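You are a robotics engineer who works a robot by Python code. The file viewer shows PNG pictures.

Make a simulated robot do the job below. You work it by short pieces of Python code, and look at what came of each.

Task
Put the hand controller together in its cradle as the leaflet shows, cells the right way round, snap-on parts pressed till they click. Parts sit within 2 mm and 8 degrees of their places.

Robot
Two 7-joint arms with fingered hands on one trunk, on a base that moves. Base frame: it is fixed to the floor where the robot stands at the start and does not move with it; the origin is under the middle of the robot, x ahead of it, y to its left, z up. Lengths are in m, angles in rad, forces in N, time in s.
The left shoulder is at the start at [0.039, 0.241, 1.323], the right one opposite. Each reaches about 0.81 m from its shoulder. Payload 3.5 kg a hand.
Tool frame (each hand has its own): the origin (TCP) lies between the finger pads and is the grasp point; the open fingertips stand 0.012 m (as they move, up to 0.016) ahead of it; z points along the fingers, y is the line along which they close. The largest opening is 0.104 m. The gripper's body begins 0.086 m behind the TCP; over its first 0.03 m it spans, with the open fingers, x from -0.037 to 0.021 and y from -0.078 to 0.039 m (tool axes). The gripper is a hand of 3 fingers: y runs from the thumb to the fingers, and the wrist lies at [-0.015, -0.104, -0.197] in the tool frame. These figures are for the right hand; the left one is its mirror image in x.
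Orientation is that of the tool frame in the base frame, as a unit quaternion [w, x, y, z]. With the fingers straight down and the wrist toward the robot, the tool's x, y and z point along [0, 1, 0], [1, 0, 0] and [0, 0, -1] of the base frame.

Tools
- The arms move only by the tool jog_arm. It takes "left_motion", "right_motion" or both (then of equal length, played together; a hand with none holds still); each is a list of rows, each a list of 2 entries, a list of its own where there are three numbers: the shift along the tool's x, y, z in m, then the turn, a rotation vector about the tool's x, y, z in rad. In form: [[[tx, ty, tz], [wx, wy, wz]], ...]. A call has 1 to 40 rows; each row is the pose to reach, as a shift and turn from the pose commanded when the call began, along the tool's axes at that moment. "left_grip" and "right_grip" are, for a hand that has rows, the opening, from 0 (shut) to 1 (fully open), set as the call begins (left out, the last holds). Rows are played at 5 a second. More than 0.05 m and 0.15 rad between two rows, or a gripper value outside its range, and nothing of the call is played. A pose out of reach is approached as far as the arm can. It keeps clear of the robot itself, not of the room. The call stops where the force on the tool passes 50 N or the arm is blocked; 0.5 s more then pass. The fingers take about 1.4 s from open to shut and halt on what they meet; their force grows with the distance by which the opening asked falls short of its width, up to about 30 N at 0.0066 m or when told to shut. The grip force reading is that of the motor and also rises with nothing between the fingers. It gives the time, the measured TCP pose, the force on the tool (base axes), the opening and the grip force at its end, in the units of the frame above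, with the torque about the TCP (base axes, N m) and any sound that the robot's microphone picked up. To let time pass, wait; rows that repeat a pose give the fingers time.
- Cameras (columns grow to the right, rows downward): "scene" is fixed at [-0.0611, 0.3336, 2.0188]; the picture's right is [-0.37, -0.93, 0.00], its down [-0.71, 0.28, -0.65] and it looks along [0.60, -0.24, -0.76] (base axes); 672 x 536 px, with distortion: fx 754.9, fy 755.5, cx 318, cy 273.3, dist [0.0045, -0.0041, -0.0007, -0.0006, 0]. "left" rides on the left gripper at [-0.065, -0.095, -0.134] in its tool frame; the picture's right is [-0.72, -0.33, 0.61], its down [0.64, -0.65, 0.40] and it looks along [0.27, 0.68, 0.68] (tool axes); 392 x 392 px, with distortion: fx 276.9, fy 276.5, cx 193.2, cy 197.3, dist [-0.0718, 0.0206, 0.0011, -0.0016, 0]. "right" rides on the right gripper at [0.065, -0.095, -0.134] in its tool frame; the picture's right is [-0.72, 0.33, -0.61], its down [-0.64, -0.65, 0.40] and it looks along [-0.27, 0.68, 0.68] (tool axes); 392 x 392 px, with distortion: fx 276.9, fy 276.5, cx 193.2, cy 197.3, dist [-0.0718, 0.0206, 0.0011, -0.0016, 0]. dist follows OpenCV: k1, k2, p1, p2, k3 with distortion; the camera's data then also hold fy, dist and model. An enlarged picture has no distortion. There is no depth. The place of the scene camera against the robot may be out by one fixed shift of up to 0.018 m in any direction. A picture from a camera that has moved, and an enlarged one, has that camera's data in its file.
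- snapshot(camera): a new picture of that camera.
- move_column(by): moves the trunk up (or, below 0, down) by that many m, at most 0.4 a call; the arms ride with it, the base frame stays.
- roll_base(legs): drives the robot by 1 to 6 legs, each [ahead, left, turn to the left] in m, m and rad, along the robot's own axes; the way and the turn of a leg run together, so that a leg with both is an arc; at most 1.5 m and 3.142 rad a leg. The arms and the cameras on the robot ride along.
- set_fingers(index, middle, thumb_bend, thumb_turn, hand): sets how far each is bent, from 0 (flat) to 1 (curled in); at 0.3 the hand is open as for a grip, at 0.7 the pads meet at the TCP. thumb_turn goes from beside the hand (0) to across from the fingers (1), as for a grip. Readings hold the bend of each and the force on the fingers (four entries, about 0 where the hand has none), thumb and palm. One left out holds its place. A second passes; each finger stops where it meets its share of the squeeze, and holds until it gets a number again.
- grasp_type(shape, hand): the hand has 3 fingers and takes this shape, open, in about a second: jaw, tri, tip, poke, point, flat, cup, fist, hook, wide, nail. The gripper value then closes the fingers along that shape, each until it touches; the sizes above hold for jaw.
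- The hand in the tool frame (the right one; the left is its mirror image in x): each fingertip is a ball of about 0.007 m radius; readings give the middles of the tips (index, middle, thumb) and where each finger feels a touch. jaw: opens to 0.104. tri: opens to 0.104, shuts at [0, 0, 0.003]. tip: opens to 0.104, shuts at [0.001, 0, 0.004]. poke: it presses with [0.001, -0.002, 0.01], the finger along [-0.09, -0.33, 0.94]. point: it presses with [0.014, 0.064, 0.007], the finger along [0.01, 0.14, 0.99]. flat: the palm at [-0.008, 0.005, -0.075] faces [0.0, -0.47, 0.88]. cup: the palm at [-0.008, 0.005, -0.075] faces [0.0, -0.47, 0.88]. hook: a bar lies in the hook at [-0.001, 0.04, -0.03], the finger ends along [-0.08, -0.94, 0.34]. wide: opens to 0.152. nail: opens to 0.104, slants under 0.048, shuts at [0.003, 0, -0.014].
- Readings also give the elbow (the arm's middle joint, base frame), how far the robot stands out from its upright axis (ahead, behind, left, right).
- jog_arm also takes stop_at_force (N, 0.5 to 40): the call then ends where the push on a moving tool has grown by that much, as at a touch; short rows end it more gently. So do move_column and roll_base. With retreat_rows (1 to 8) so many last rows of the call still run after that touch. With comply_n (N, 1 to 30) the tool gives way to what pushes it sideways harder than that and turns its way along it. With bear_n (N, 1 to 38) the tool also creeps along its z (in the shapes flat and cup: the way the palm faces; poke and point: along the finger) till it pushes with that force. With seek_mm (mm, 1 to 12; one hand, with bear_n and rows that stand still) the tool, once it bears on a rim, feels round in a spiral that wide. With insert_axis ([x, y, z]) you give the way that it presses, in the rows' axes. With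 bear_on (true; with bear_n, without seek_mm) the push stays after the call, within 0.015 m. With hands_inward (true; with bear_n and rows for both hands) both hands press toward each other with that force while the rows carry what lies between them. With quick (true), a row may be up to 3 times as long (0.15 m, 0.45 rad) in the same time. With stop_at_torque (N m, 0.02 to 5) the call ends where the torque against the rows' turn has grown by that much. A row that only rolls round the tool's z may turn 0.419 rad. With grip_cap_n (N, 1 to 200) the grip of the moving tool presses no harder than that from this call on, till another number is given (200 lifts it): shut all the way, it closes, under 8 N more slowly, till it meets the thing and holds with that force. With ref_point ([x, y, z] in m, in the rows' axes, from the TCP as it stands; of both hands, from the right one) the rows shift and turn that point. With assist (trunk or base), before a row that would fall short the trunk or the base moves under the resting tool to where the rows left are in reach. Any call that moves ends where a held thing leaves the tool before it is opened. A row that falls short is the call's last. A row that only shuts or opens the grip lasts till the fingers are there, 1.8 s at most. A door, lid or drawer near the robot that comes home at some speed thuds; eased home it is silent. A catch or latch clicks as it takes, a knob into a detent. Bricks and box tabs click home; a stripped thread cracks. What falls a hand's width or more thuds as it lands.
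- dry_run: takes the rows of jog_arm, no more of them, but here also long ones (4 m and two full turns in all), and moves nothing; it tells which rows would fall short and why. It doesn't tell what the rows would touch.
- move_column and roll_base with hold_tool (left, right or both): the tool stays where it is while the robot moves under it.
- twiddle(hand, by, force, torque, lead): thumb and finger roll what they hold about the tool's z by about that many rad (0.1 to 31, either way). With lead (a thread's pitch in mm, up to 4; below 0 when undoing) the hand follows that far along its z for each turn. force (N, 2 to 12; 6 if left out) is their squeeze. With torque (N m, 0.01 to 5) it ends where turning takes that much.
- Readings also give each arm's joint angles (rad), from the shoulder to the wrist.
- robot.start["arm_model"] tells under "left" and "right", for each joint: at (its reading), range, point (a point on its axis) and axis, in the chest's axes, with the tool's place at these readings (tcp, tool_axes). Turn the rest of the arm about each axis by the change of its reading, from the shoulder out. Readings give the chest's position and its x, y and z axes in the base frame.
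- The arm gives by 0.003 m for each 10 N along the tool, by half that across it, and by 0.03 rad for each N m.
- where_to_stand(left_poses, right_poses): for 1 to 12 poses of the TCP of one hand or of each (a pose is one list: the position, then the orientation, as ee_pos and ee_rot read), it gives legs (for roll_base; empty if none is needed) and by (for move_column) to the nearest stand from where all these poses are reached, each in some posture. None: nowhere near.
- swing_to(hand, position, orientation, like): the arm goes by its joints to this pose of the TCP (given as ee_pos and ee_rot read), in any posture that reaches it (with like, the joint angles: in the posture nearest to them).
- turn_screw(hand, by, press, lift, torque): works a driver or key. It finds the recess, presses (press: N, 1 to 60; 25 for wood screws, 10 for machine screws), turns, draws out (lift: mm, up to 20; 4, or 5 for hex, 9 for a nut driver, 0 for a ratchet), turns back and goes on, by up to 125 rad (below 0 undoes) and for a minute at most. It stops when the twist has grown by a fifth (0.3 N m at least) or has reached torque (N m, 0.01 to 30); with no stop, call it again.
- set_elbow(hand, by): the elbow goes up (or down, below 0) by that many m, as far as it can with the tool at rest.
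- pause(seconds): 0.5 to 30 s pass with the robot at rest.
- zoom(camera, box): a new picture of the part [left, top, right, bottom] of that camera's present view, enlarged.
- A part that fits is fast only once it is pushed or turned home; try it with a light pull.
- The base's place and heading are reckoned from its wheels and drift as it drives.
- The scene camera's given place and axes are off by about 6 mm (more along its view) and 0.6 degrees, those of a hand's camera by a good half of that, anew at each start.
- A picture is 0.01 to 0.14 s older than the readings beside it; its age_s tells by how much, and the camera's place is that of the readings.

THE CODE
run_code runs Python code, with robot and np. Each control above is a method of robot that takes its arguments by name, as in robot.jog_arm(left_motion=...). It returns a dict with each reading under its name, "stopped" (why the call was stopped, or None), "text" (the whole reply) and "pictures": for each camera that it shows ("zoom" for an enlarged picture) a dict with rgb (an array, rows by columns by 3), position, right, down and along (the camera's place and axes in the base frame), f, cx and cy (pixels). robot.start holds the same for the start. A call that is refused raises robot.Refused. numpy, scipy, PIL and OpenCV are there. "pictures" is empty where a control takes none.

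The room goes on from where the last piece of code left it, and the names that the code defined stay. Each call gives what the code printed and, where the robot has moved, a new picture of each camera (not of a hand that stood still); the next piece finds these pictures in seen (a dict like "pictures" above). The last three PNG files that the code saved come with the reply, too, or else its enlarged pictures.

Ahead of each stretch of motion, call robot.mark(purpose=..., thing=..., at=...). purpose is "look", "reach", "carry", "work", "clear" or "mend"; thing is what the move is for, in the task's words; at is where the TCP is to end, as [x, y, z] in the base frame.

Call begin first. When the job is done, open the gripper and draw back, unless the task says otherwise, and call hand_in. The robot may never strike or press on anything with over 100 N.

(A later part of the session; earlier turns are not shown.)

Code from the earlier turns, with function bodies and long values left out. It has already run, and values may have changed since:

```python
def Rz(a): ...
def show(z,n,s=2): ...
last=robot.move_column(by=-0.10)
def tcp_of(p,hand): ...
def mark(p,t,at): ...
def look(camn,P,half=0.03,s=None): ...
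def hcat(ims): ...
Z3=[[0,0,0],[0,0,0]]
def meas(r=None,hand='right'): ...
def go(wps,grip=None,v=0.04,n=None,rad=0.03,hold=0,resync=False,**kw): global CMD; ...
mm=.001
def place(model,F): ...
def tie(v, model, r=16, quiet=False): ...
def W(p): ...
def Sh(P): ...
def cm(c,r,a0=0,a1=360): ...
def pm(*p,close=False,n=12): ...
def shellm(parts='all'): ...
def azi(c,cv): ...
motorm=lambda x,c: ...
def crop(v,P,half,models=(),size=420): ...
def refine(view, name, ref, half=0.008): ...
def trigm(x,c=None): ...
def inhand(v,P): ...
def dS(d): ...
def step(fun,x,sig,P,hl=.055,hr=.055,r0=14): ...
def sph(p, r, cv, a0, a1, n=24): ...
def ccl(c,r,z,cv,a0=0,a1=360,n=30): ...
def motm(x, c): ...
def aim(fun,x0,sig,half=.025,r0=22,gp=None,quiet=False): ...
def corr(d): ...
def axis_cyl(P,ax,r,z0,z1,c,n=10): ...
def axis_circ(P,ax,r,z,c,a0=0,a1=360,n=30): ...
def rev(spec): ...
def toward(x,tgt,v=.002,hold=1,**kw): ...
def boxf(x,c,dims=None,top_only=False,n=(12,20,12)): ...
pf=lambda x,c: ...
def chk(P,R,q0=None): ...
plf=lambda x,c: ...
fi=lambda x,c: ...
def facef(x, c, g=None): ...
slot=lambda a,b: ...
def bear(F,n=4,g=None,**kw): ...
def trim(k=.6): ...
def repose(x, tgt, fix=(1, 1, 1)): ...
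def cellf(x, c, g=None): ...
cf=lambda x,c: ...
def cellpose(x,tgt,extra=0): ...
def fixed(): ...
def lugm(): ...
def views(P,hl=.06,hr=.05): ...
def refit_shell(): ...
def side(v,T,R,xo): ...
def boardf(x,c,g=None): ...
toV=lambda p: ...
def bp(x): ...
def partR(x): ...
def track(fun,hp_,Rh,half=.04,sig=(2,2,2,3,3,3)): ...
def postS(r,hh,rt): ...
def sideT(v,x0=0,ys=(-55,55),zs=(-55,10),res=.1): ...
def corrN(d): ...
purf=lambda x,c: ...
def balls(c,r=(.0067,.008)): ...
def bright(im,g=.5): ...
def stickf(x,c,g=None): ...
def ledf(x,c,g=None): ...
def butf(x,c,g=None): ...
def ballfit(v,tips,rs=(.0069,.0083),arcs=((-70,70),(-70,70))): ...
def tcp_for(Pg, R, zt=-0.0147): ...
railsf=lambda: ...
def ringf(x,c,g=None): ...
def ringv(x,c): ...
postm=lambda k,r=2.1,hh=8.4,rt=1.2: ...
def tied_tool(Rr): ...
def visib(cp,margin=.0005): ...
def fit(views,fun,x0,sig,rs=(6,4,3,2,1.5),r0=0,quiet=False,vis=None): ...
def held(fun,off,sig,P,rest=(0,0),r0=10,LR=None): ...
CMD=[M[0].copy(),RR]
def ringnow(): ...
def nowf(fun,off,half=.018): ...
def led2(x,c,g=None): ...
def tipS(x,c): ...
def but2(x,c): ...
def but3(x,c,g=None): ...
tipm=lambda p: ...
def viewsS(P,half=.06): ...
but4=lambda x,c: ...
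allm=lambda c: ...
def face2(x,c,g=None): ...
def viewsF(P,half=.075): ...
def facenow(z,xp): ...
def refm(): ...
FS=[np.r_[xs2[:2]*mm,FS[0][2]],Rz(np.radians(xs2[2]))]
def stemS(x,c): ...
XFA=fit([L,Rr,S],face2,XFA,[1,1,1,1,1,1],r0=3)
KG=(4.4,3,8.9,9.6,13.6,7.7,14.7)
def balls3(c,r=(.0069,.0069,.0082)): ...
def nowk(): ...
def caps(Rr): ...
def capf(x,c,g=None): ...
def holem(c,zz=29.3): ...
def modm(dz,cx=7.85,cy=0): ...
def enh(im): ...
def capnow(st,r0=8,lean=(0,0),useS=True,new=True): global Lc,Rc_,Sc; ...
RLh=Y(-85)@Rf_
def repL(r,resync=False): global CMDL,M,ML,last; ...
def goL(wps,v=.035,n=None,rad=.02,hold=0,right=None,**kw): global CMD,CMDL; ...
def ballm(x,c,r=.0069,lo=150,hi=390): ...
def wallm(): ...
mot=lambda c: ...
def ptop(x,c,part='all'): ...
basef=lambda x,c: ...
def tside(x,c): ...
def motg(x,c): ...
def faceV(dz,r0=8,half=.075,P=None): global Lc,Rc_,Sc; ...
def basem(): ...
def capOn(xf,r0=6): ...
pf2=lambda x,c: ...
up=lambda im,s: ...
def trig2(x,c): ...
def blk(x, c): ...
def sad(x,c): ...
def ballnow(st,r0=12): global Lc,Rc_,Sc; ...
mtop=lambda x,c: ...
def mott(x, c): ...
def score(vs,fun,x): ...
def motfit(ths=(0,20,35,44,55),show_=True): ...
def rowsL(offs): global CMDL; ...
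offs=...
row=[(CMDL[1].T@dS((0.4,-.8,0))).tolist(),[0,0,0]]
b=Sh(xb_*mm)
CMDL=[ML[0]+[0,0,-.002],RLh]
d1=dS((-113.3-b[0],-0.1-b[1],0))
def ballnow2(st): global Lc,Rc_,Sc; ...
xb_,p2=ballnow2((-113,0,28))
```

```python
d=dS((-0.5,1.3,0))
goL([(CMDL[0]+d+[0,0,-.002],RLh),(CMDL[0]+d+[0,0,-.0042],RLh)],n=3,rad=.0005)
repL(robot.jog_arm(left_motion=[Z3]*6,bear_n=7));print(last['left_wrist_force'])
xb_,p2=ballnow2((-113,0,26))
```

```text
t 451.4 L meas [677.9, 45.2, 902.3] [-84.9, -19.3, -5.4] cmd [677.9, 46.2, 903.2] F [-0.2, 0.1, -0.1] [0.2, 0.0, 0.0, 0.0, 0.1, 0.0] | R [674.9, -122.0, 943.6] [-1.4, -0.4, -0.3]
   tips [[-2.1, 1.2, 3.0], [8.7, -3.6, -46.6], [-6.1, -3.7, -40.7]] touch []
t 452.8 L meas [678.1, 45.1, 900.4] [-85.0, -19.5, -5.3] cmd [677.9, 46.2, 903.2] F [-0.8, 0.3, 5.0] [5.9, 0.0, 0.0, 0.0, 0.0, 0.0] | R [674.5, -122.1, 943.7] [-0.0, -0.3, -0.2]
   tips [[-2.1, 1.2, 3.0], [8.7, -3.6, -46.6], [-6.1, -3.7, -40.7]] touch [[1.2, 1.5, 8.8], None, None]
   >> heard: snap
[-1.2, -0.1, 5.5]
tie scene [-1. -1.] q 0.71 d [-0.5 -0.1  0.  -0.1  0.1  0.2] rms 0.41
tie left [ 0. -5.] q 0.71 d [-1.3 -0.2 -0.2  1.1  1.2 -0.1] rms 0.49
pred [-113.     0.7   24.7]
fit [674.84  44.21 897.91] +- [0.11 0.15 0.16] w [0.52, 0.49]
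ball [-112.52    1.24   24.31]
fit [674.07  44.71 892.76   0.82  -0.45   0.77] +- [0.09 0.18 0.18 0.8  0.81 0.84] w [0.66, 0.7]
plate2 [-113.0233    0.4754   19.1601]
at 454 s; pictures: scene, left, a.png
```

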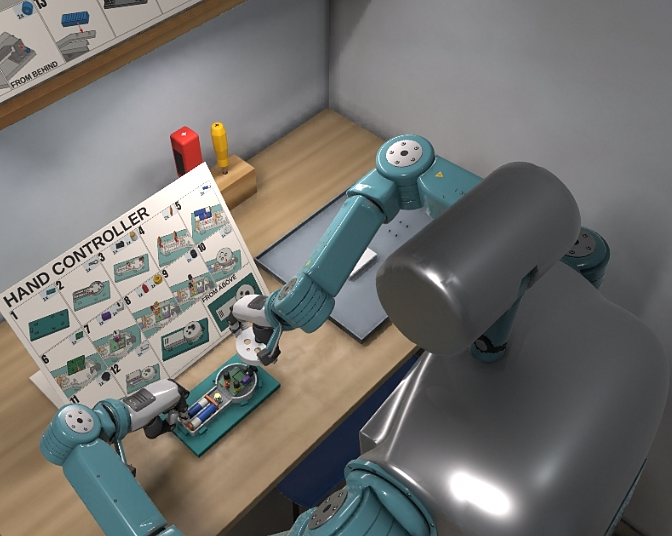

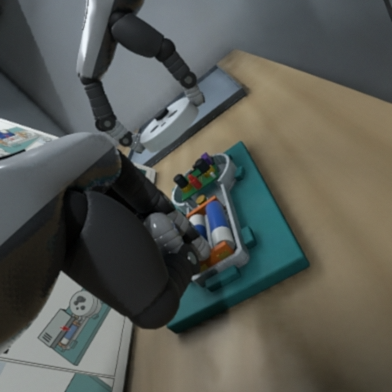

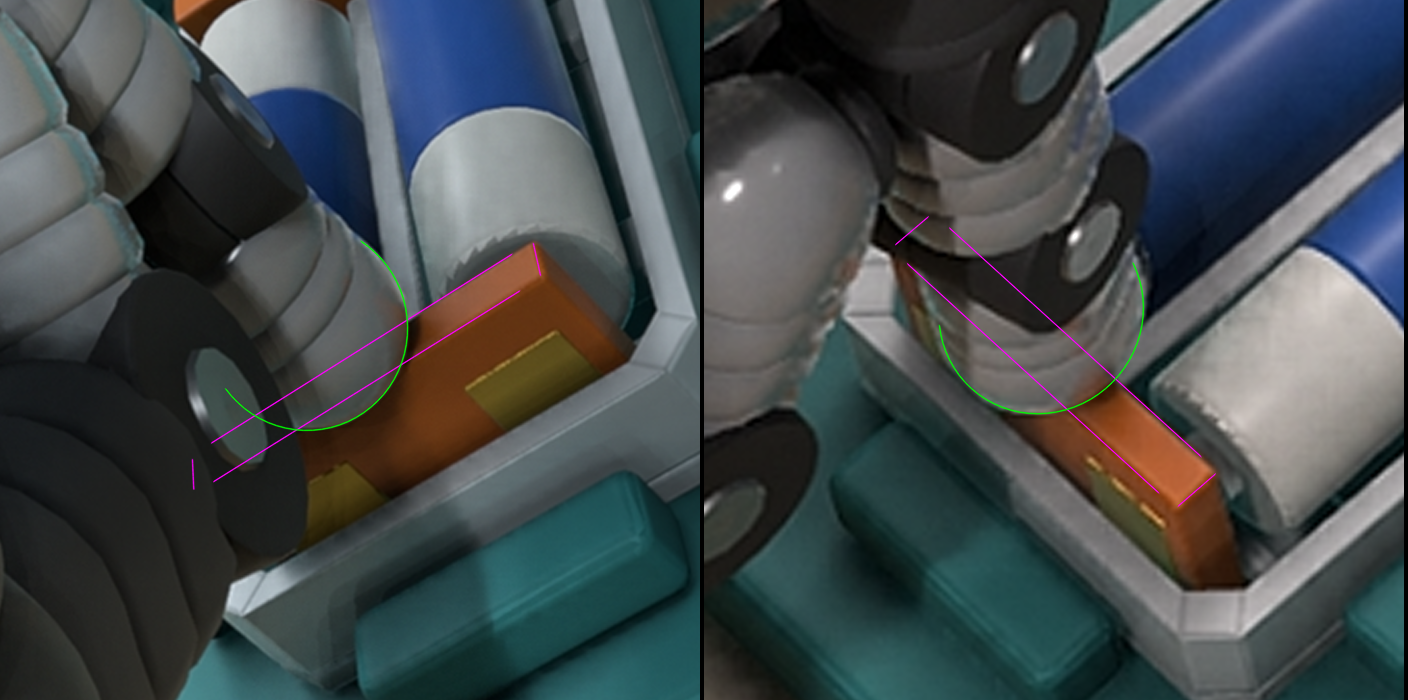

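```python
CMDL=[ML[0]+[0,0,-.002],RLh]
PK2=np.array([0.70,0.165,0.915])
mark('clear','contact plate',PK2)
goL([(CMDL[0]+[0,0,.02],RLh),(PK2,RLh)],v=.03,rad=.008,hold=1)
LUG=sum([place(pm((1.9,14.9,0),(-1.9,14.9,0),(-1.9,-14.9,0),(1.9,-14.9,0),close=True,n=20),(W(p),FS[1])) for p in [(-57.0,0.05,19.25),(-113.1,.3,19.2)]],[])+place([cm((-44.1,.05,18.3),4.55)],FS)
def V3(P,half=.075,head=True,hs=None):
    global Lc,Rc_,Sc
    m=(shellm('walls')+LUG) if head else basem()
    Rr=look('right',P+[0,.015,0],half+.015,4);T,R=tcp_of(Rr,'right');Rr['d']=np.r_[M[0]-T,0,0,0];tie(Rr,m,14)
    S=look('scene',P+[0,.03,0],half+.025,6);S['d']=np.zeros(6);tie(S,m,5)
    L=look('left',P+[0,.02,0],half,6);T,R=tcp_of(L,'left');L['d']=np.r_[meas(last,'left')[0]-T,0,0,0]+np.array([-1.5,0,-.5,0,1,-1])*mm;tie(L,m,16)
    Lc,Rc_,Sc=L,Rr,S;return L,Rr,S
L,Rr,S=V3(W((10,0,35)),.08)
xf=fit([L,Rr,S],face2,np.r_[W((53.4,-0.5,72.5))*1000,0.3,0,0],[2,2,2,2,2,2],r0=12,vis=visib(caps(Rr)));print(Sh(xf[:3]*mm))
xc=capOn(xf)
show(hcat([crop(L,W((30,0,45)),.06,[lambda c:face2(xf,c)],800),bright(crop(L,W((62,0,52)),.022,[],800),.7)]),'a',1)
```

```text
t 455.9 L meas [698.2, 164.6, 913.0] [-85.0, -19.4, -5.4] cmd [700.0, 165.0, 915.0] F [0.2, -0.2, -0.2] [0.0, 0.1, 0.0, 0.0, 0.0, 0.0] | R [674.9, -121.9, 943.5] [-0.3, 0.1, 1.0]
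   tips [[-2.1, 1.2, 3.0], [8.7, -3.6, -46.6], [-6.1, -3.7, -40.7]] touch []
tie right [ 4. -4.] q 0.56 d [ 0.1  0.1 -0.1 -1.   0.5  1.1] rms 0.45
tie scene [-1. -1.] q 0.92 d [-0.5 -0.1 -0.1 -0.2  0.1  0.3] rms 0.40
tie left [ 5. -1.] q 0.85 d [-0.4  0.9  0.3  1.6  0.3 -0.2] rms 0.44
fit [ 674.3  -121.4   946.38   -1.56    0.55   -0.67] +- [0.04 0.03 0.03 0.15 0.08 0.08] w [0.72, 0.5, 0.47]
[53.0887 -0.1535 72.782 ]
fit [ 674.61 -130.6   937.65   -0.61    0.27] +- [0.1  0.11 0.07 0.37 0.37] w [0.45, 0.57]
cap in plate [ 9.18  0.56 -8.74]
at 456 s; pictures: scene, left, a.png
```

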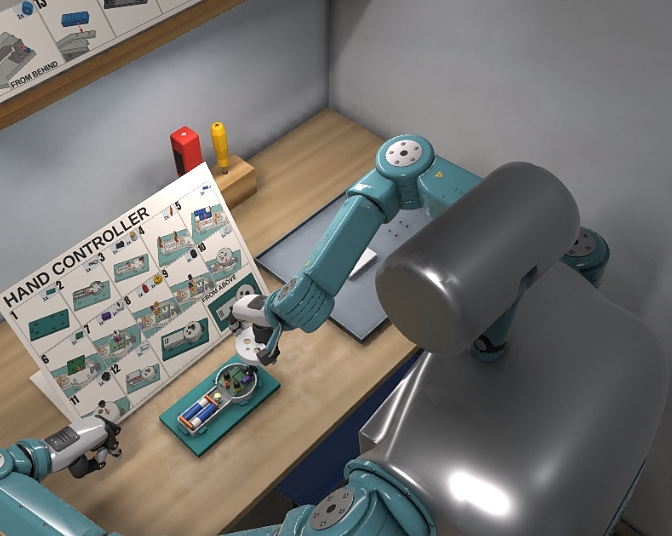

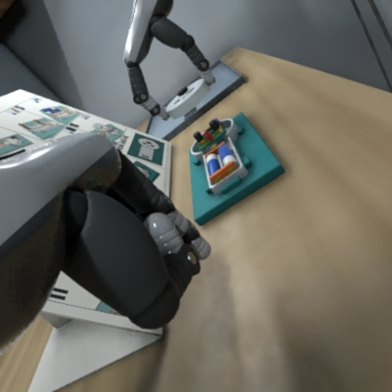

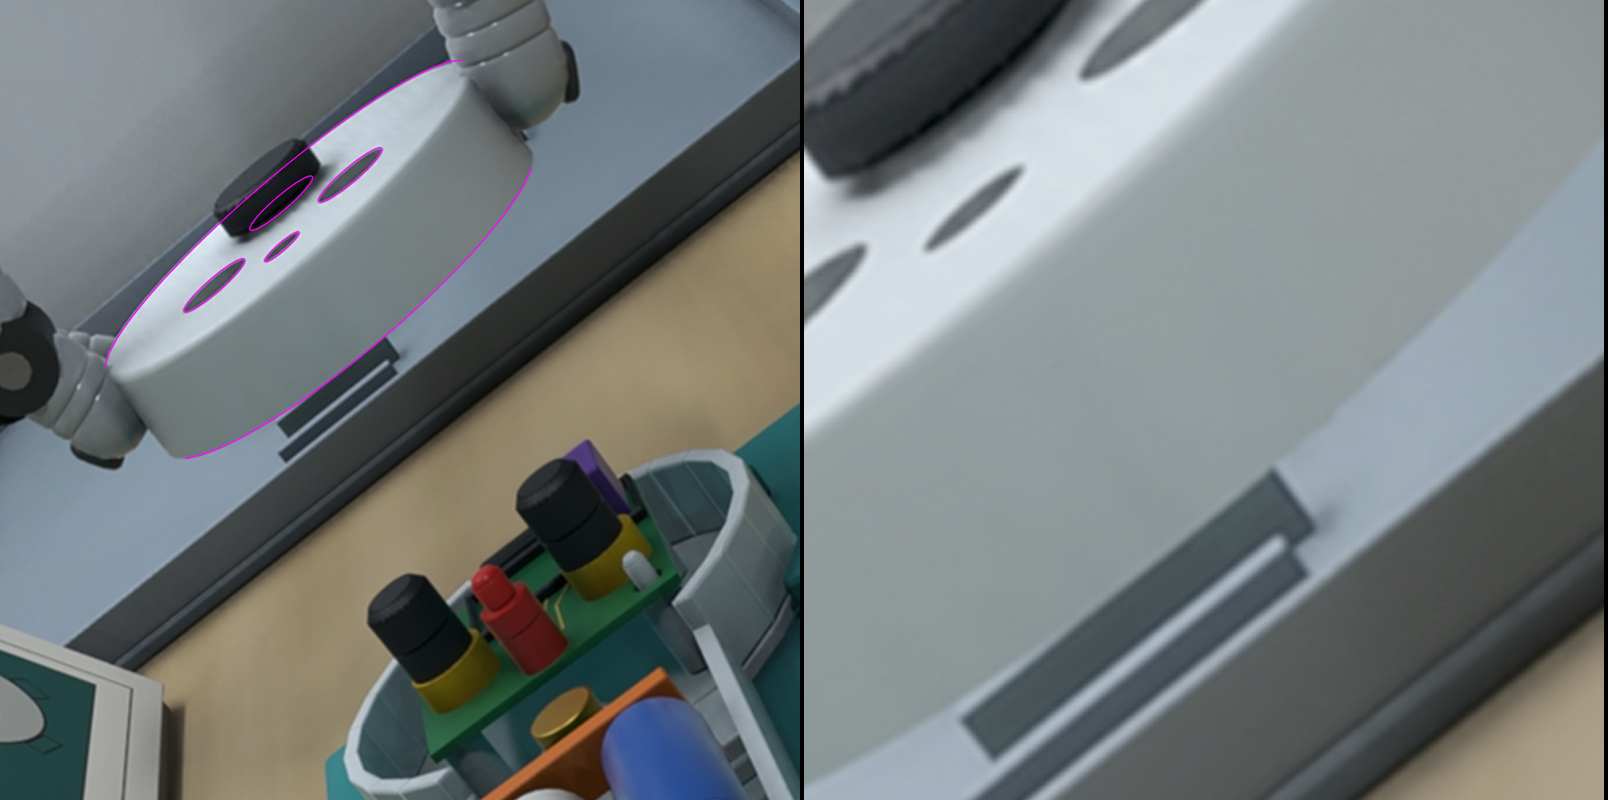

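```python
xbd=fit([Rr,S],boardf,np.r_[W((-2.8,0,16.55))*1000,0,0,0],[1,1,.1,1,.1,.1],r0=5);print('board',Sh(xbd[:3]*mm))
def pocket(x,c):
    o=[];R=Rz(np.radians(x[3]-90))
    for a in (x[4]-.6,x[4]+.6): o+=pm((a,a,0),(-a,a,0),(-a,-a,0),(a,-a,0),close=True,n=20)
    return place(o,(np.array(x[:3])*mm,R))
xpk=fit([Rr,S],pocket,np.r_[W((7.85,-.15,17.4))*1000,0,9.0],[1,1,.3,1,.5],r0=4);print('pocket',Sh(xpk[:3]*mm))
xf2=fit([Rr,S],face2,xf,[1,1,.1,2,.2,.2],r0=0,vis=visib(caps(Rr)))
show(hcat([bright(crop(v,W((6,0,18)),.026,[lambda c:pocket(xpk,c),lambda c:boardf(xbd,c)],700),.7) for v in (Rr,S)]),'b',1)
PKc=Sh(xpk[:3]*mm)
mark('carry','face plate',CMD[0]+dS((-54.5,0,-40)))
capS=Sh(xc[:3]*mm);d=dS((PKc[0]-capS[0],PKc[1]-capS[1],0))
go([(CMD[0]+d+[0,0,-.004],CMD[1]),(CMD[0]+d+[0,0,-.021],CMD[1])],v=.008,rad=.008,hold=1)
L,Rr,S=V3(W((-10,0,30)),.07,head=False)
xf=fit([L,Rr,S],face2,np.r_[W((-1.3,-.7,51.8))*1000,0,0,0],[2,2,2,2,2,2],r0=10,vis=visib(caps(Rr)));print(Sh(xf[:3]*mm))
xc=capOn(xf);print('cap',Sh(xc[:3]*mm))
show(hcat([crop(L,W((0,0,32)),.045,[lambda c:face2(xf,c)],800),crop(Rr,W((0,0,40)),.05,[lambda c:face2(xf,c)],800)]),'a',1)
```

```text
fit [673.86 -65.36 890.22  -0.33   0.06  -0.01] +- [0.05 0.03 0.08 0.08 0.09 0.09] w [0.46, 0.48]
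board [-2.9578 -0.3007 16.6246]
fit [674.82 -76.43 890.8    0.12   9.08] +- [0.12 0.05 0.22 0.3  0.03] w [0.61, 0.36]
pocket [ 8.1264  0.5936 17.201 ]
fit [ 674.27 -121.38  946.42   -1.58    0.41   -0.56] +- [0.07 0.04 0.09 0.15 0.12 0.15] w [0.5, 0.48]
t 459.3 meas [673.8, -67.9, 922.8] [-0.2, -1.1, -0.2] cmd [673.6, -67.1, 926.5] F [-0.8, 0.6, -0.7] open 0.0622 grip 18.0 [11.4, 6.3, 0.1, 0.0, 17.1, 0.0]
   tips [[5.8, 38.6, 4.3], [-10.7, 39.2, 4.5], [0.4, -39.8, 3.5]] touch [[4.9, 35.1, 4.5], [-9.9, 34.2, 3.3], [-0.9, -36.0, 2.5]] q [1.55, 0.09, -1.78, 1.76, 0.75, -1.56, 1.86]
tie right [ 2. -1.] q 0.79 d [ 0.6  0.5 -0.3 -0.1  0.5  0.9] rms 0.48
tie scene [-1. -1.] q 0.94 d [-0.6 -0.   0.1 -0.1  0.1  0.1] rms 0.41
tie left [ 5. -2.] q 0.94 d [-0.2  0.6 -0.1  1.   0.5 -0.7] rms 0.47
fit [674.01 -67.8  925.57  -0.03   0.41  -0.35] +- [0.04 0.03 0.03 0.15 0.08 0.08] w [0.72, 0.51, 0.4]
[-0.5125 -0.1647 51.968 ]
fit [674.52 -76.94 916.84  -0.65   0.21] +- [0.1  0.11 0.06 0.36 0.36] w [0.49, 0.58]
cap in plate [ 9.14  0.52 -8.73]
cap [ 8.6333  0.2988 43.2412]
at 459 s; pictures: scene, right, b.png, a.png
```

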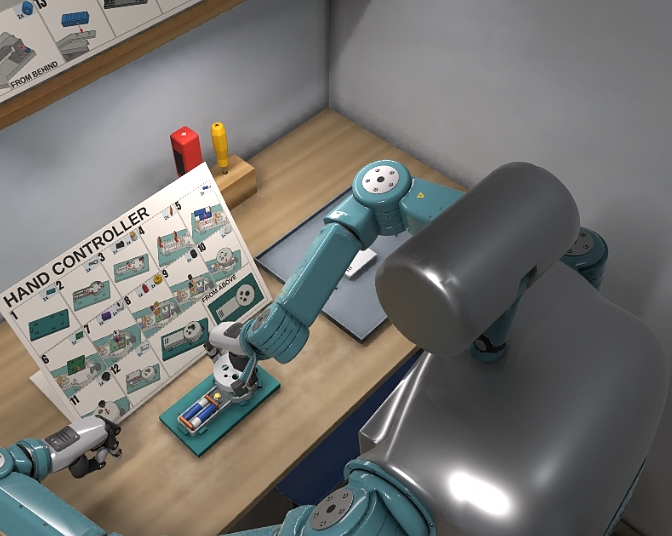

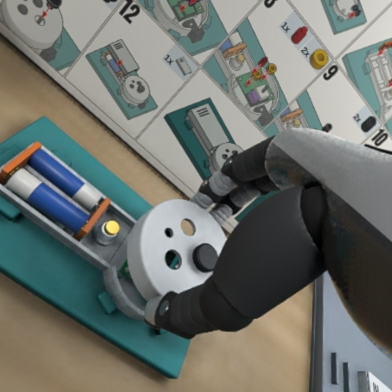

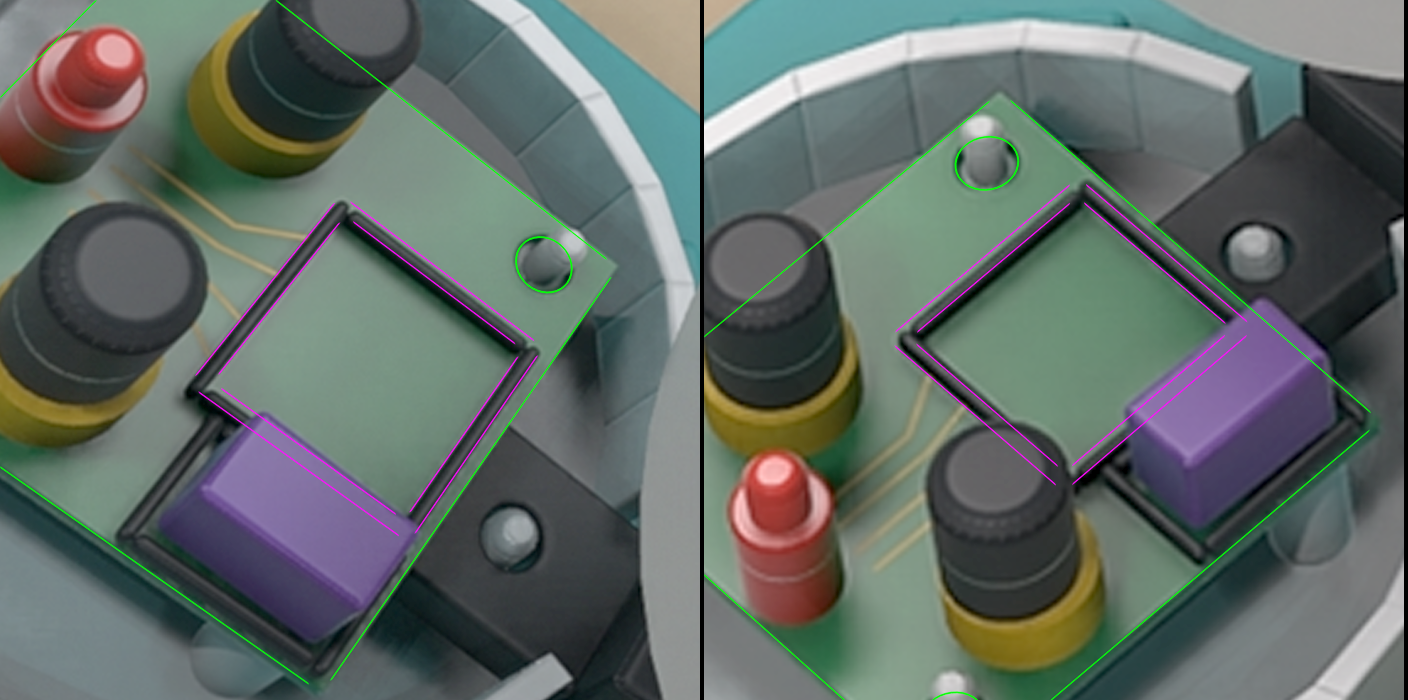

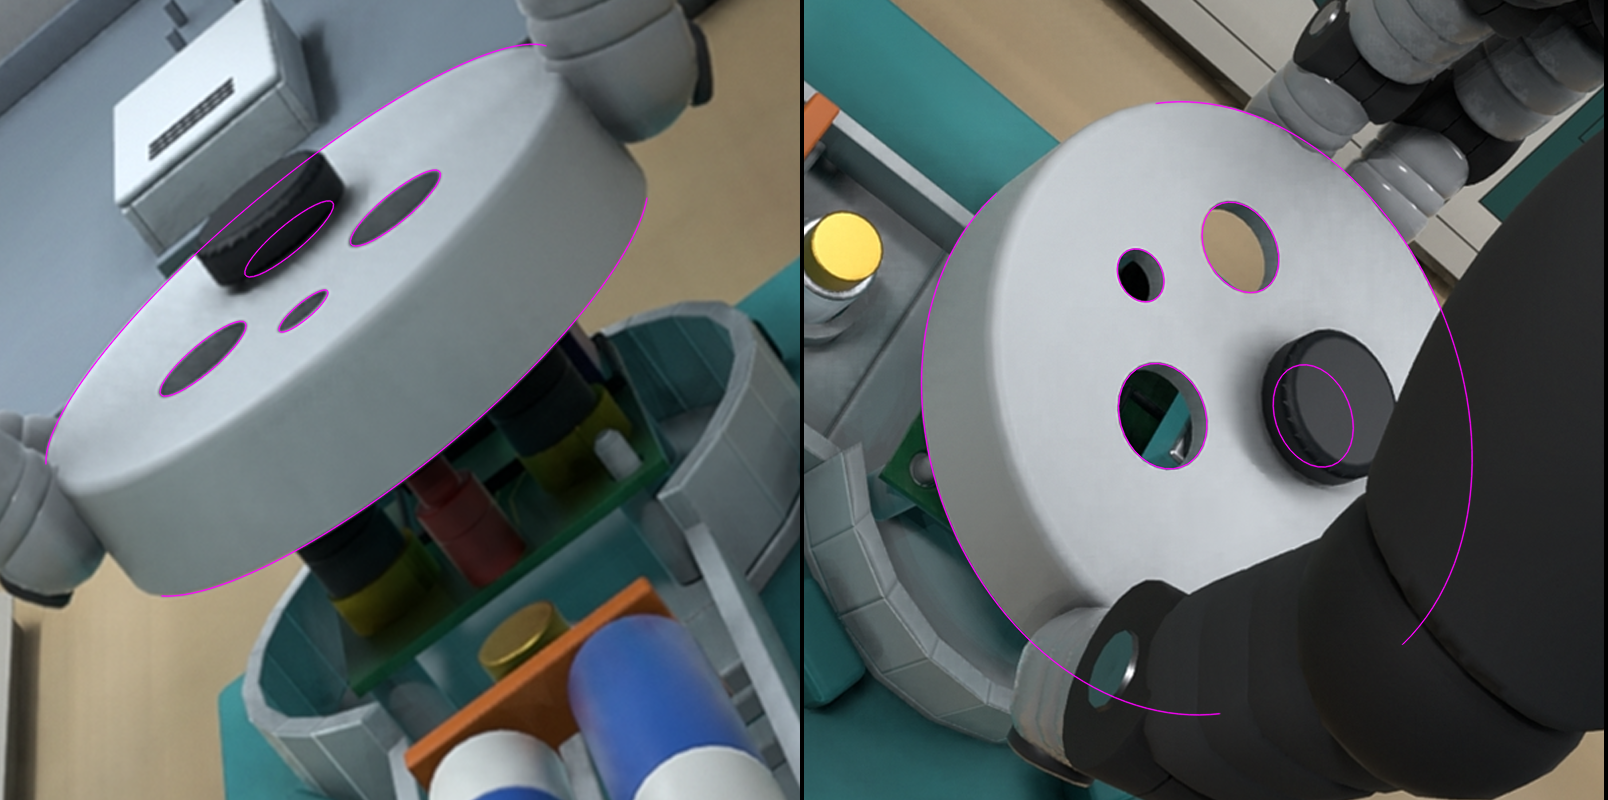

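```python
d=dS((-0.9,-0.3,0))
go([(CMD[0]+d+[0,0,-.003],CMD[1]),(CMD[0]+d+[0,0,-.007],CMD[1])],v=.003,rad=.001,hold=1)
def platenow(z,r0=8,cap=True):
    global xf,xc
    L,Rr,S=V3(W((-10,0,30)),.07,head=False)
    xf=fit([L,Rr,S],face2,np.r_[W((-1.,-.3,z))*1000,0,0,0],[2,2,2,2,2,2],r0=r0,vis=visib(caps(Rr)));print('plate',Sh(xf[:3]*mm).round(2))
    f=lambda x,c:rev([('c',KG[2],KG[3],80),('s',KG[2],KG[3]+.3,KG[4]-.3),('c',KG[2],KG[4],180),('c',KG[5],KG[6],180)])(x,c)
    xc=fit([L,Rr],f,np.r_[W((7.9,0,max(z-8.7,33.8)))*1000,0,0],[1.5,1.5,1.5,3,3],r0=8,vis=visib(caps(Rr)));print('cap',Sh(xc[:3]*mm).round(2))
    show(hcat([bright(crop(v,W((0,0,33)),.042,[lambda c:face2(xf,c),lambda c:f(xc,c)],800),.75) for v in (L,Rr)]),'a',1)
platenow(45)
```

```text
t 460.6 meas [673.0, -67.3, 916.8] [-0.2, -1.0, -0.2] cmd [673.3, -66.2, 919.5] F [-0.1, 0.2, 0.1] open 0.0622 grip 17.8 [11.4, 6.3, 0.0, 0.0, 17.1, 0.0]
   tips [[5.8, 38.6, 4.3], [-10.7, 39.2, 4.5], [0.4, -39.8, 3.5]] touch [[5.2, 35.0, 3.5], [-9.7, 34.5, 2.3], [-1.2, -35.8, 3.6]] q [1.54, 0.09, -1.79, 1.76, 0.74, -1.55, 1.87]
tie right [ 1. -3.] q 0.76 d [ 0.6 -0.6 -0.6 -1.5  0.1  1.4] rms 0.53
tie scene [-1. -1.] q 0.94 d [-0.6 -0.   0.1 -0.1  0.1  0.1] rms 0.41
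tie left [ 5. -2.] q 0.92 d [-0.3  0.8  0.1  1.3  0.3 -0.7] rms 0.45
fit [673.34 -67.41 919.44  -0.05   0.35  -0.37] +- [0.04 0.03 0.03 0.15 0.08 0.08] w [0.69, 0.51, 0.33]
plate [-0.91 -0.84 45.84]
fit [674.03 -76.45 910.98  -2.09   0.41] +- [0.13 0.14 0.07 0.51 0.54] w [0.5, 0.61]
cap [ 8.13 -0.2  37.38]
at 461 s; pictures: scene, right, a.png
```

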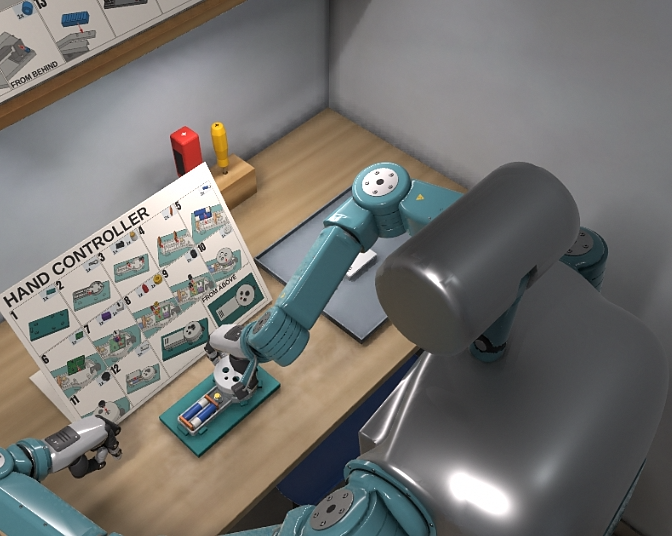

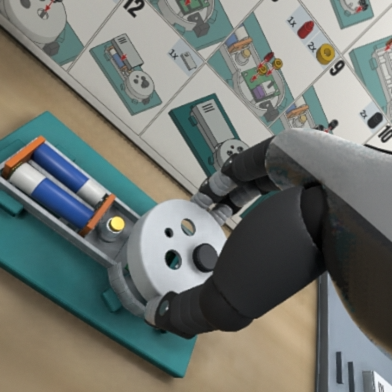

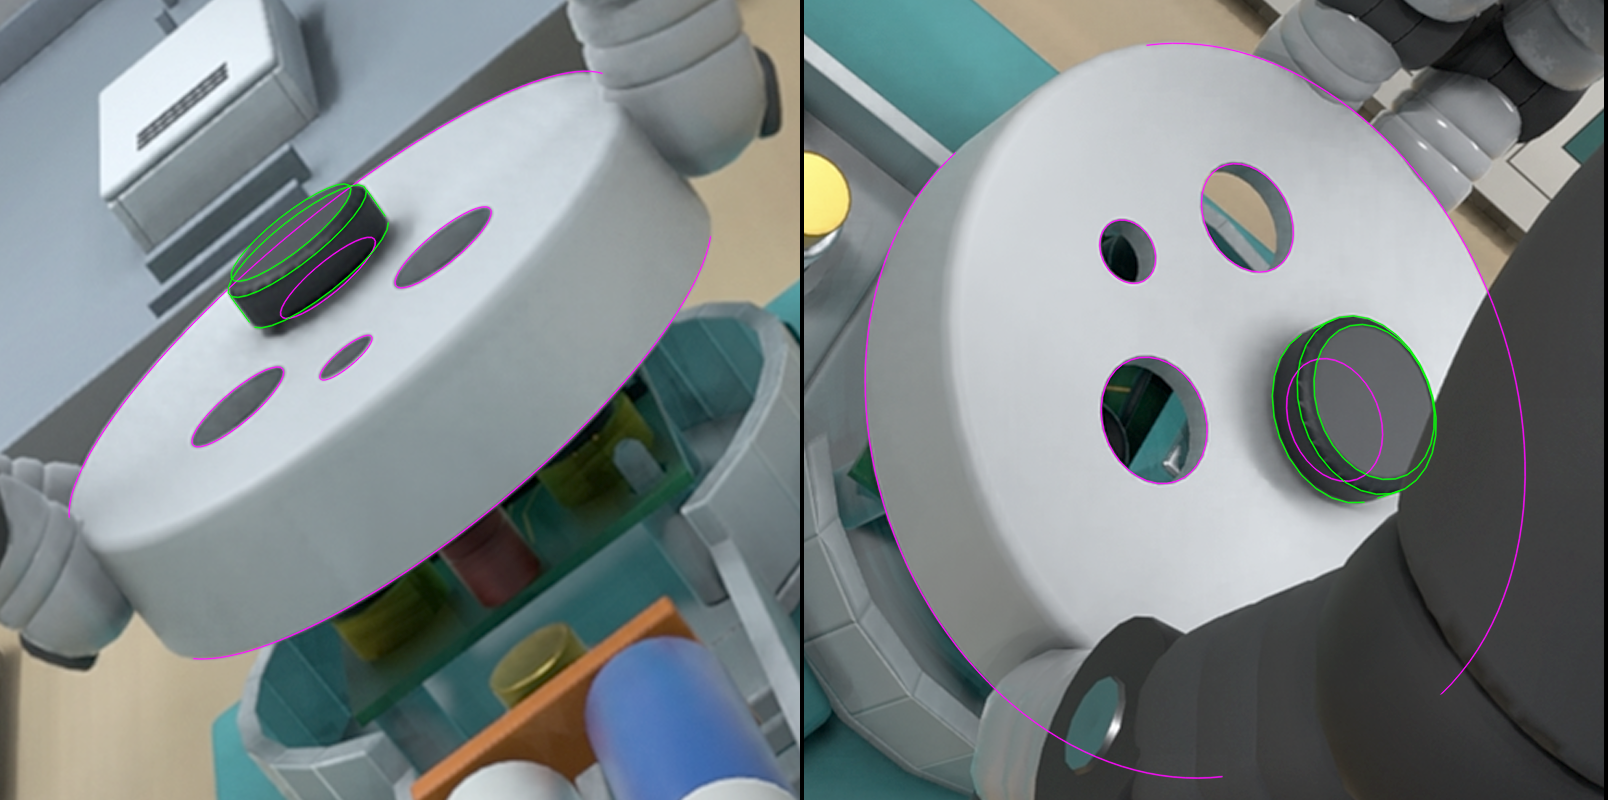

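```python
d=dS((-0.3,0.45,0))
go([(CMD[0]+d+[0,0,-.002],CMD[1]),(CMD[0]+d+[0,0,-.0075],CMD[1])],v=.002,rad=.001,hold=1)
platenow(38.3)
```

```text
t 462.1 meas [673.3, -66.1, 908.8] [-0.2, -1.1, -0.2] cmd [673.8, -65.9, 912.0] F [0.6, 0.3, 0.0] open 0.0622 grip 18.0 [11.4, 6.3, 0.0, 0.0, 17.3, 0.0]
   tips [[5.8, 38.6, 4.3], [-10.7, 39.2, 4.5], [0.4, -39.8, 3.5]] touch [[4.7, 34.5, 3.8], [-10.3, 33.9, 3.3], [-1.1, -37.1, 2.8]] q [1.52, 0.08, -1.8, 1.74, 0.72, -1.54, 1.87]
tie right [ 2. -1.] q 0.77 d [ 0.5  0.4  0.3 -0.8 -0.7  1.2] rms 0.52
tie scene [-1. -1.] q 0.95 d [-0.6 -0.   0.1 -0.1  0.1  0.1] rms 0.41
tie left [ 5. -2.] q 0.93 d [-0.3  0.4  0.1  1.5  0.4 -0.6] rms 0.47
fit [673.61 -66.03 911.62  -0.04   0.34  -0.36] +- [0.03 0.03 0.03 0.13 0.08 0.08] w [0.76, 0.57, 0.34]
plate [-2.28 -0.56 38.02]
fit [674.37 -76.68 907.59  -0.59   0.55] +- [0.15 0.17 0.08 0.55 0.67] w [0.42, 0.38]
cap [ 8.37  0.15 33.99]
at 462 s; pictures: scene, right, a.png
```

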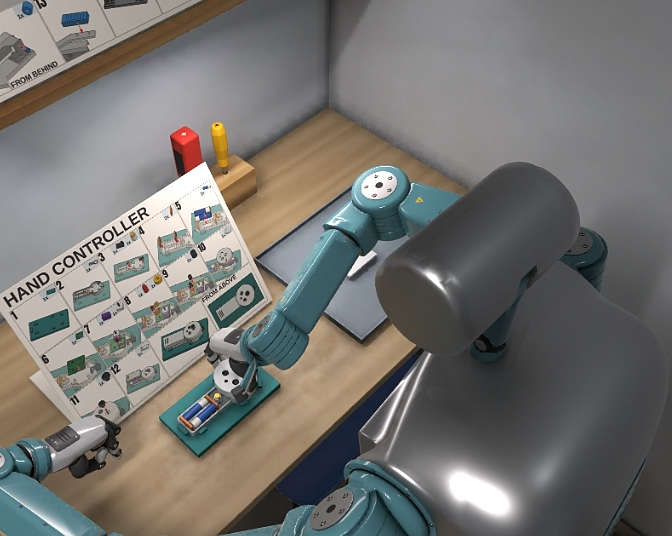

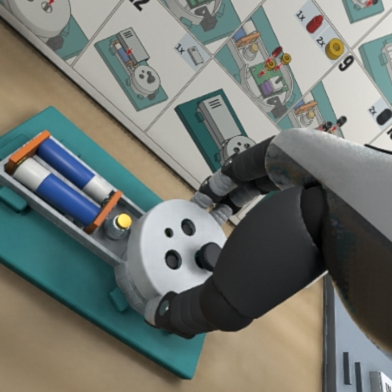

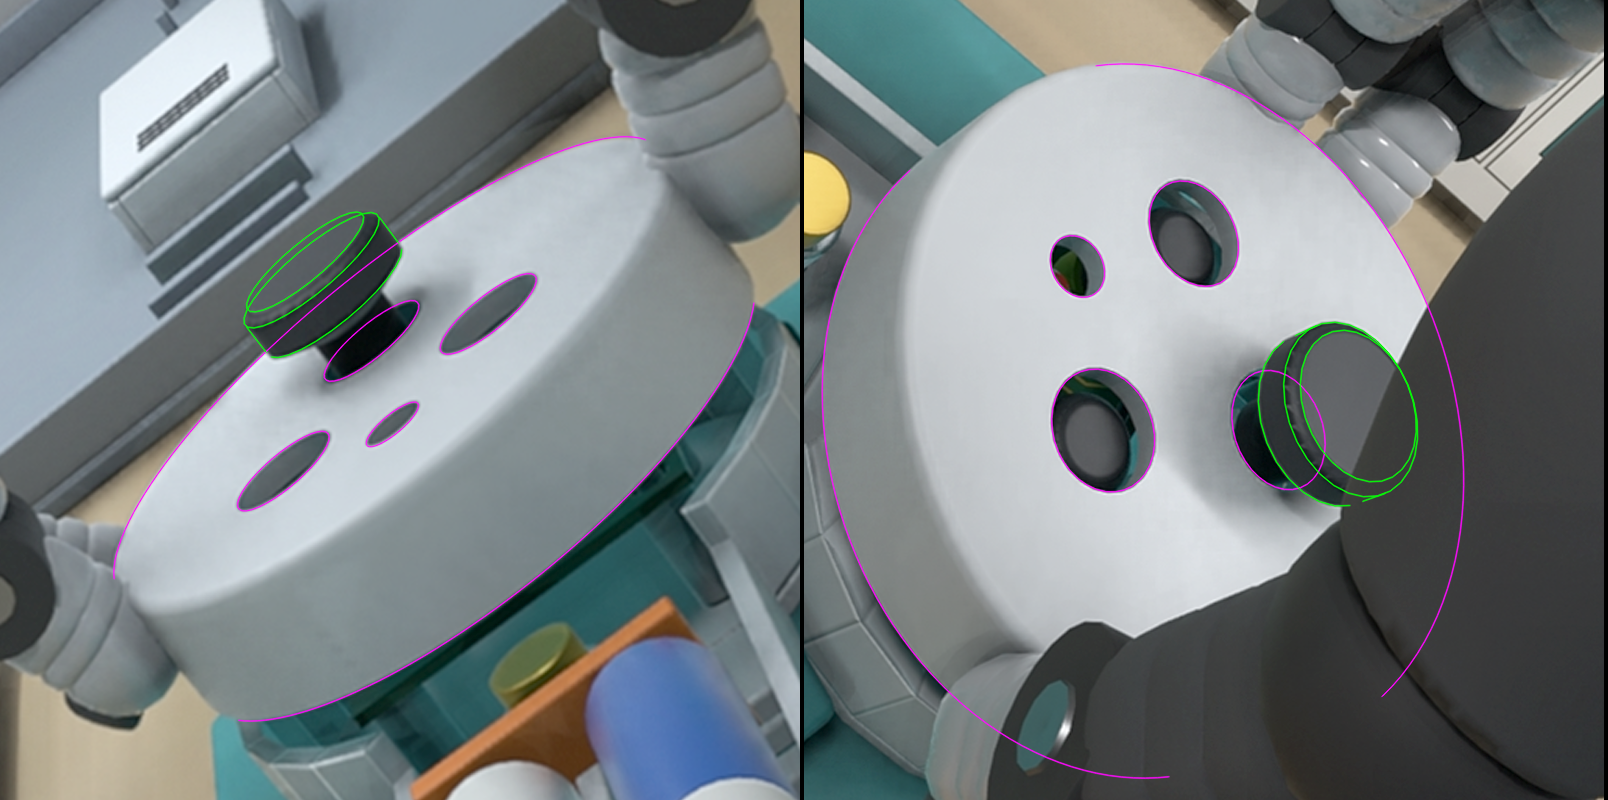

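```python
d=dS((1.4,0.5,0))
go([(CMD[0]+d+[0,0,-.0007],CMD[1]),(CMD[0]+d+[0,0,-.003],CMD[1])],n=4,rad=.0005,hold=1)
platenow(35.0)
```

```text
t 463.2 meas [674.9, -67.0, 905.9] [-0.2, -1.0, -0.2] cmd [674.3, -67.3, 909.0] F [-0.2, 0.4, -0.1] open 0.0622 grip 18.0 [11.4, 6.3, 0.1, 0.0, 17.3, 0.1]
   tips [[5.8, 38.6, 4.3], [-10.7, 39.2, 4.5], [0.4, -39.8, 3.5]] touch [[4.9, 35.1, 4.2], [-9.4, 34.0, 3.3], [-1.2, -36.2, 2.9]] q [1.52, 0.09, -1.8, 1.74, 0.72, -1.54, 1.87]
tie right [ 3. -5.] q 0.75 d [-0.   0.2  0.4 -0.6 -0.2  0.7] rms 0.48
tie scene [-1. -1.] q 0.95 d [-0.6 -0.   0.1 -0.1  0.1  0.1] rms 0.40
tie left [ 5. -2.] q 0.94 d [-0.3  0.8  0.1  1.3  0.3 -0.7] rms 0.48
fit [674.7  -67.16 908.61  -0.02   0.34  -0.39] +- [0.03 0.03 0.03 0.13 0.08 0.07] w [0.79, 0.56, 0.33]
plate [-1.15  0.52 35.01]
fit [674.3  -76.52 907.65  -0.5    0.22] +- [0.15 0.17 0.08 0.56 0.64] w [0.44, 0.35]
cap [ 8.21  0.08 34.05]
at 463 s; pictures: scene, right, a.png
```

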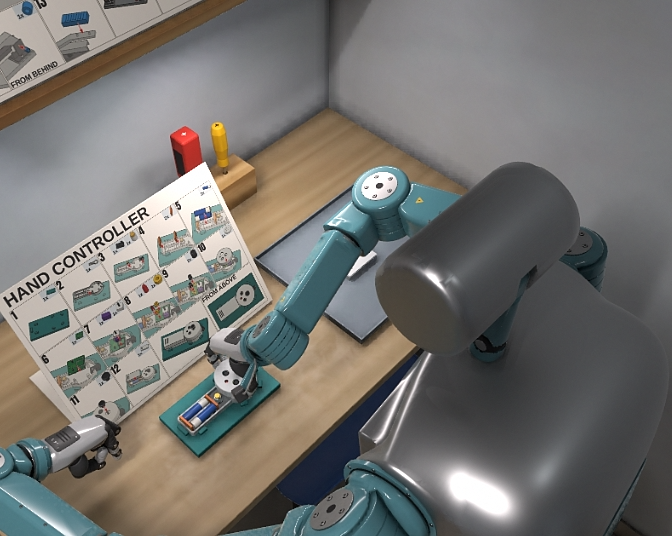

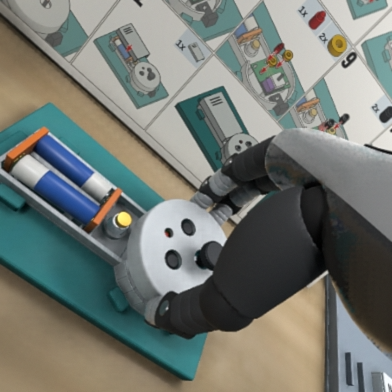

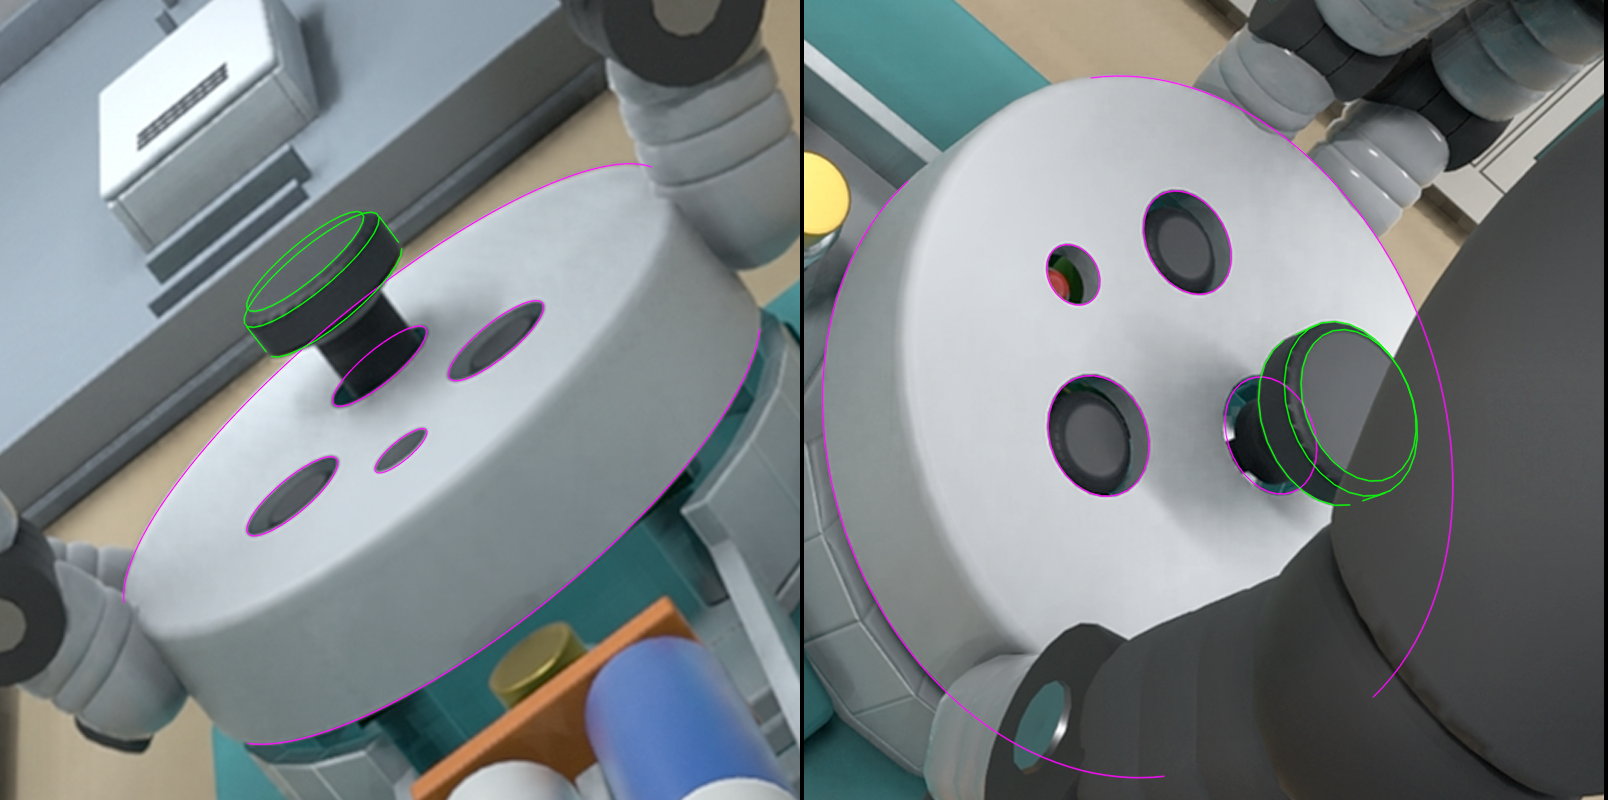

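```python
platenow(35.0)
print(xf, xc)
print(XFA, Sh(np.array(XFA[:3])*mm))
```

```text
tie right [ 3. -5.] q 0.75 d [-0.   0.2  0.4 -0.6 -0.2  0.7] rms 0.48
tie scene [-1. -1.] q 0.95 d [-0.6 -0.   0.1 -0.1  0.1  0.1] rms 0.40
tie left [ 5. -2.] q 0.94 d [-0.3  0.8  0.1  1.4  0.3 -0.7] rms 0.49
fit [674.7  -67.15 908.61  -0.02   0.33  -0.39] +- [0.03 0.03 0.03 0.13 0.08 0.07] w [0.79, 0.56, 0.33]
plate [-1.16  0.52 35.01]
fit [674.3  -76.54 907.65  -0.49   0.31] +- [0.15 0.17 0.08 0.56 0.66] w [0.44, 0.36]
cap [ 8.22  0.08 34.05]
[674.6951 -67.1509 908.6098  -0.02     0.3295  -0.3871] [674.303  -76.535  907.6546  -0.4894   0.3141]
[673.959  -67.5458 904.9178  -0.7985   0.1353  -0.0591] [-0.7668 -0.2176 31.3178]
at 463 s; pictures: a.png
```

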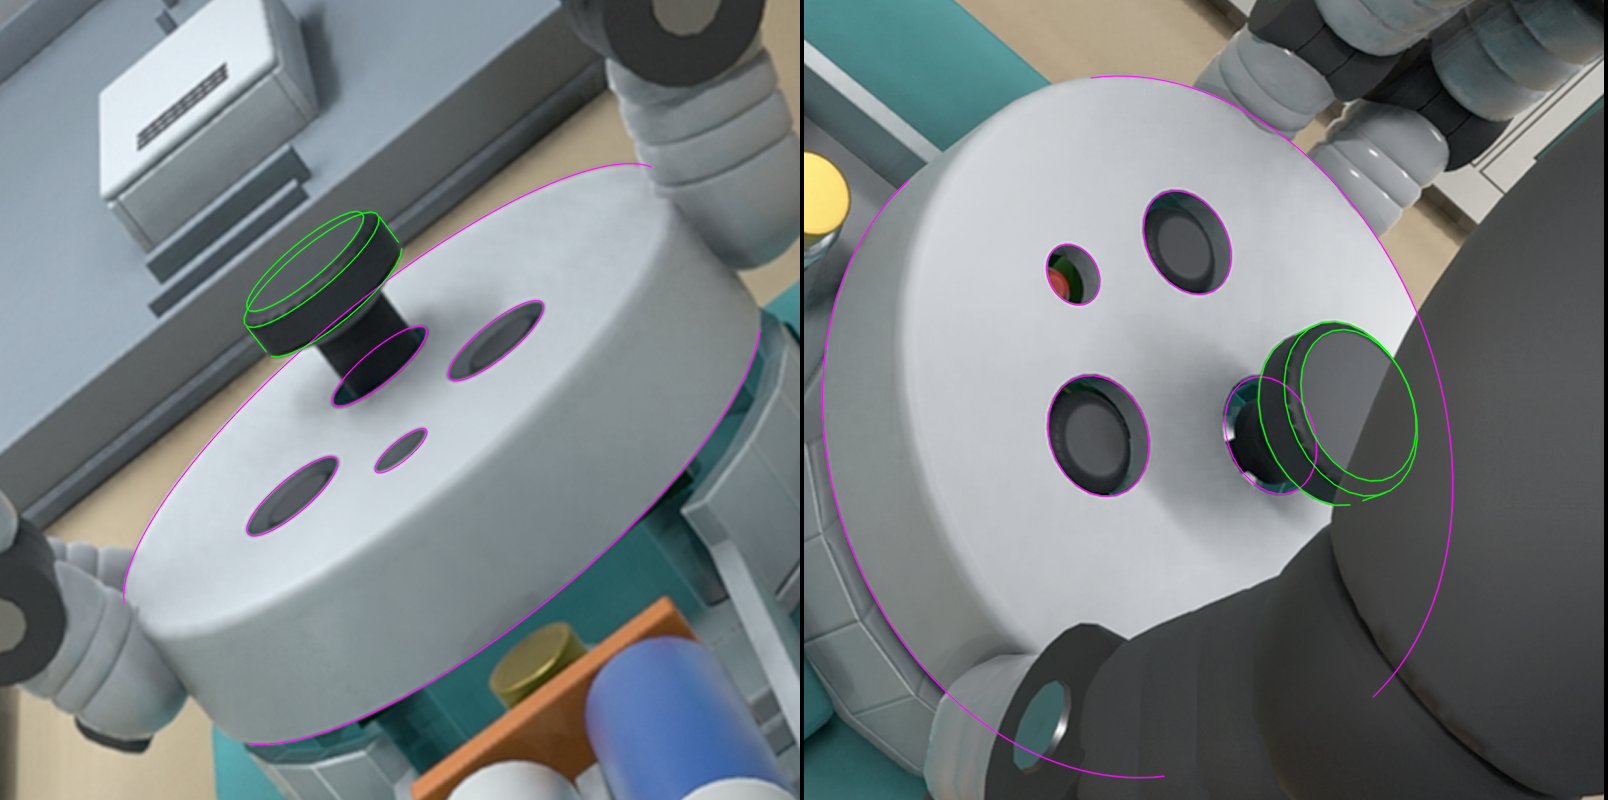

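```python
tg=CMD[0]+dS((0.3,-0.6,-2.3))
mark('carry','face plate',tg)
go([(CMD[0]+dS((0.3,-0.6,-0.6)),CMD[1]),(tg,CMD[1])],v=.002,rad=.001,hold=2)
platenow(32.8)
```

```text
t 464.3 meas [673.8, -67.9, 904.0] [-0.2, -1.0, -0.2] cmd [673.7, -67.6, 906.7] F [-0.1, 0.1, -0.2] open 0.0622 grip 18.3 [11.4, 6.3, 0.0, 0.0, 17.1, 0.0]
   tips [[5.8, 38.6, 4.3], [-10.7, 39.2, 4.5], [0.4, -39.8, 3.5]] touch [[4.8, 35.0, 4.0], [-10.0, 33.9, 2.8], [-0.9, -35.9, 2.0]] q [1.51, 0.09, -1.81, 1.74, 0.71, -1.54, 1.87]
tie right [ 3. -4.] q 0.73 d [ 0.5 -0.4 -0.7 -0.9  0.   1.3] rms 0.50
tie scene [-1. -1.] q 0.95 d [-0.6 -0.   0.1 -0.1  0.1  0.1] rms 0.40
tie left [ 5. -2.] q 0.94 d [-0.4  0.9 -0.1  0.7  0.3 -0.7] rms 0.48
fit [673.94 -68.01 906.44  -0.16   0.38  -0.36] +- [0.04 0.03 0.03 0.13 0.08 0.08] w [0.72, 0.57, 0.33]
plate [-0.31 -0.24 32.84]
fit [674.31 -76.57 907.73  -0.45   0.13] +- [0.15 0.17 0.08 0.54 0.64] w [0.43, 0.38]
cap [ 8.26  0.09 34.13]
at 464 s; pictures: scene, a.png
```

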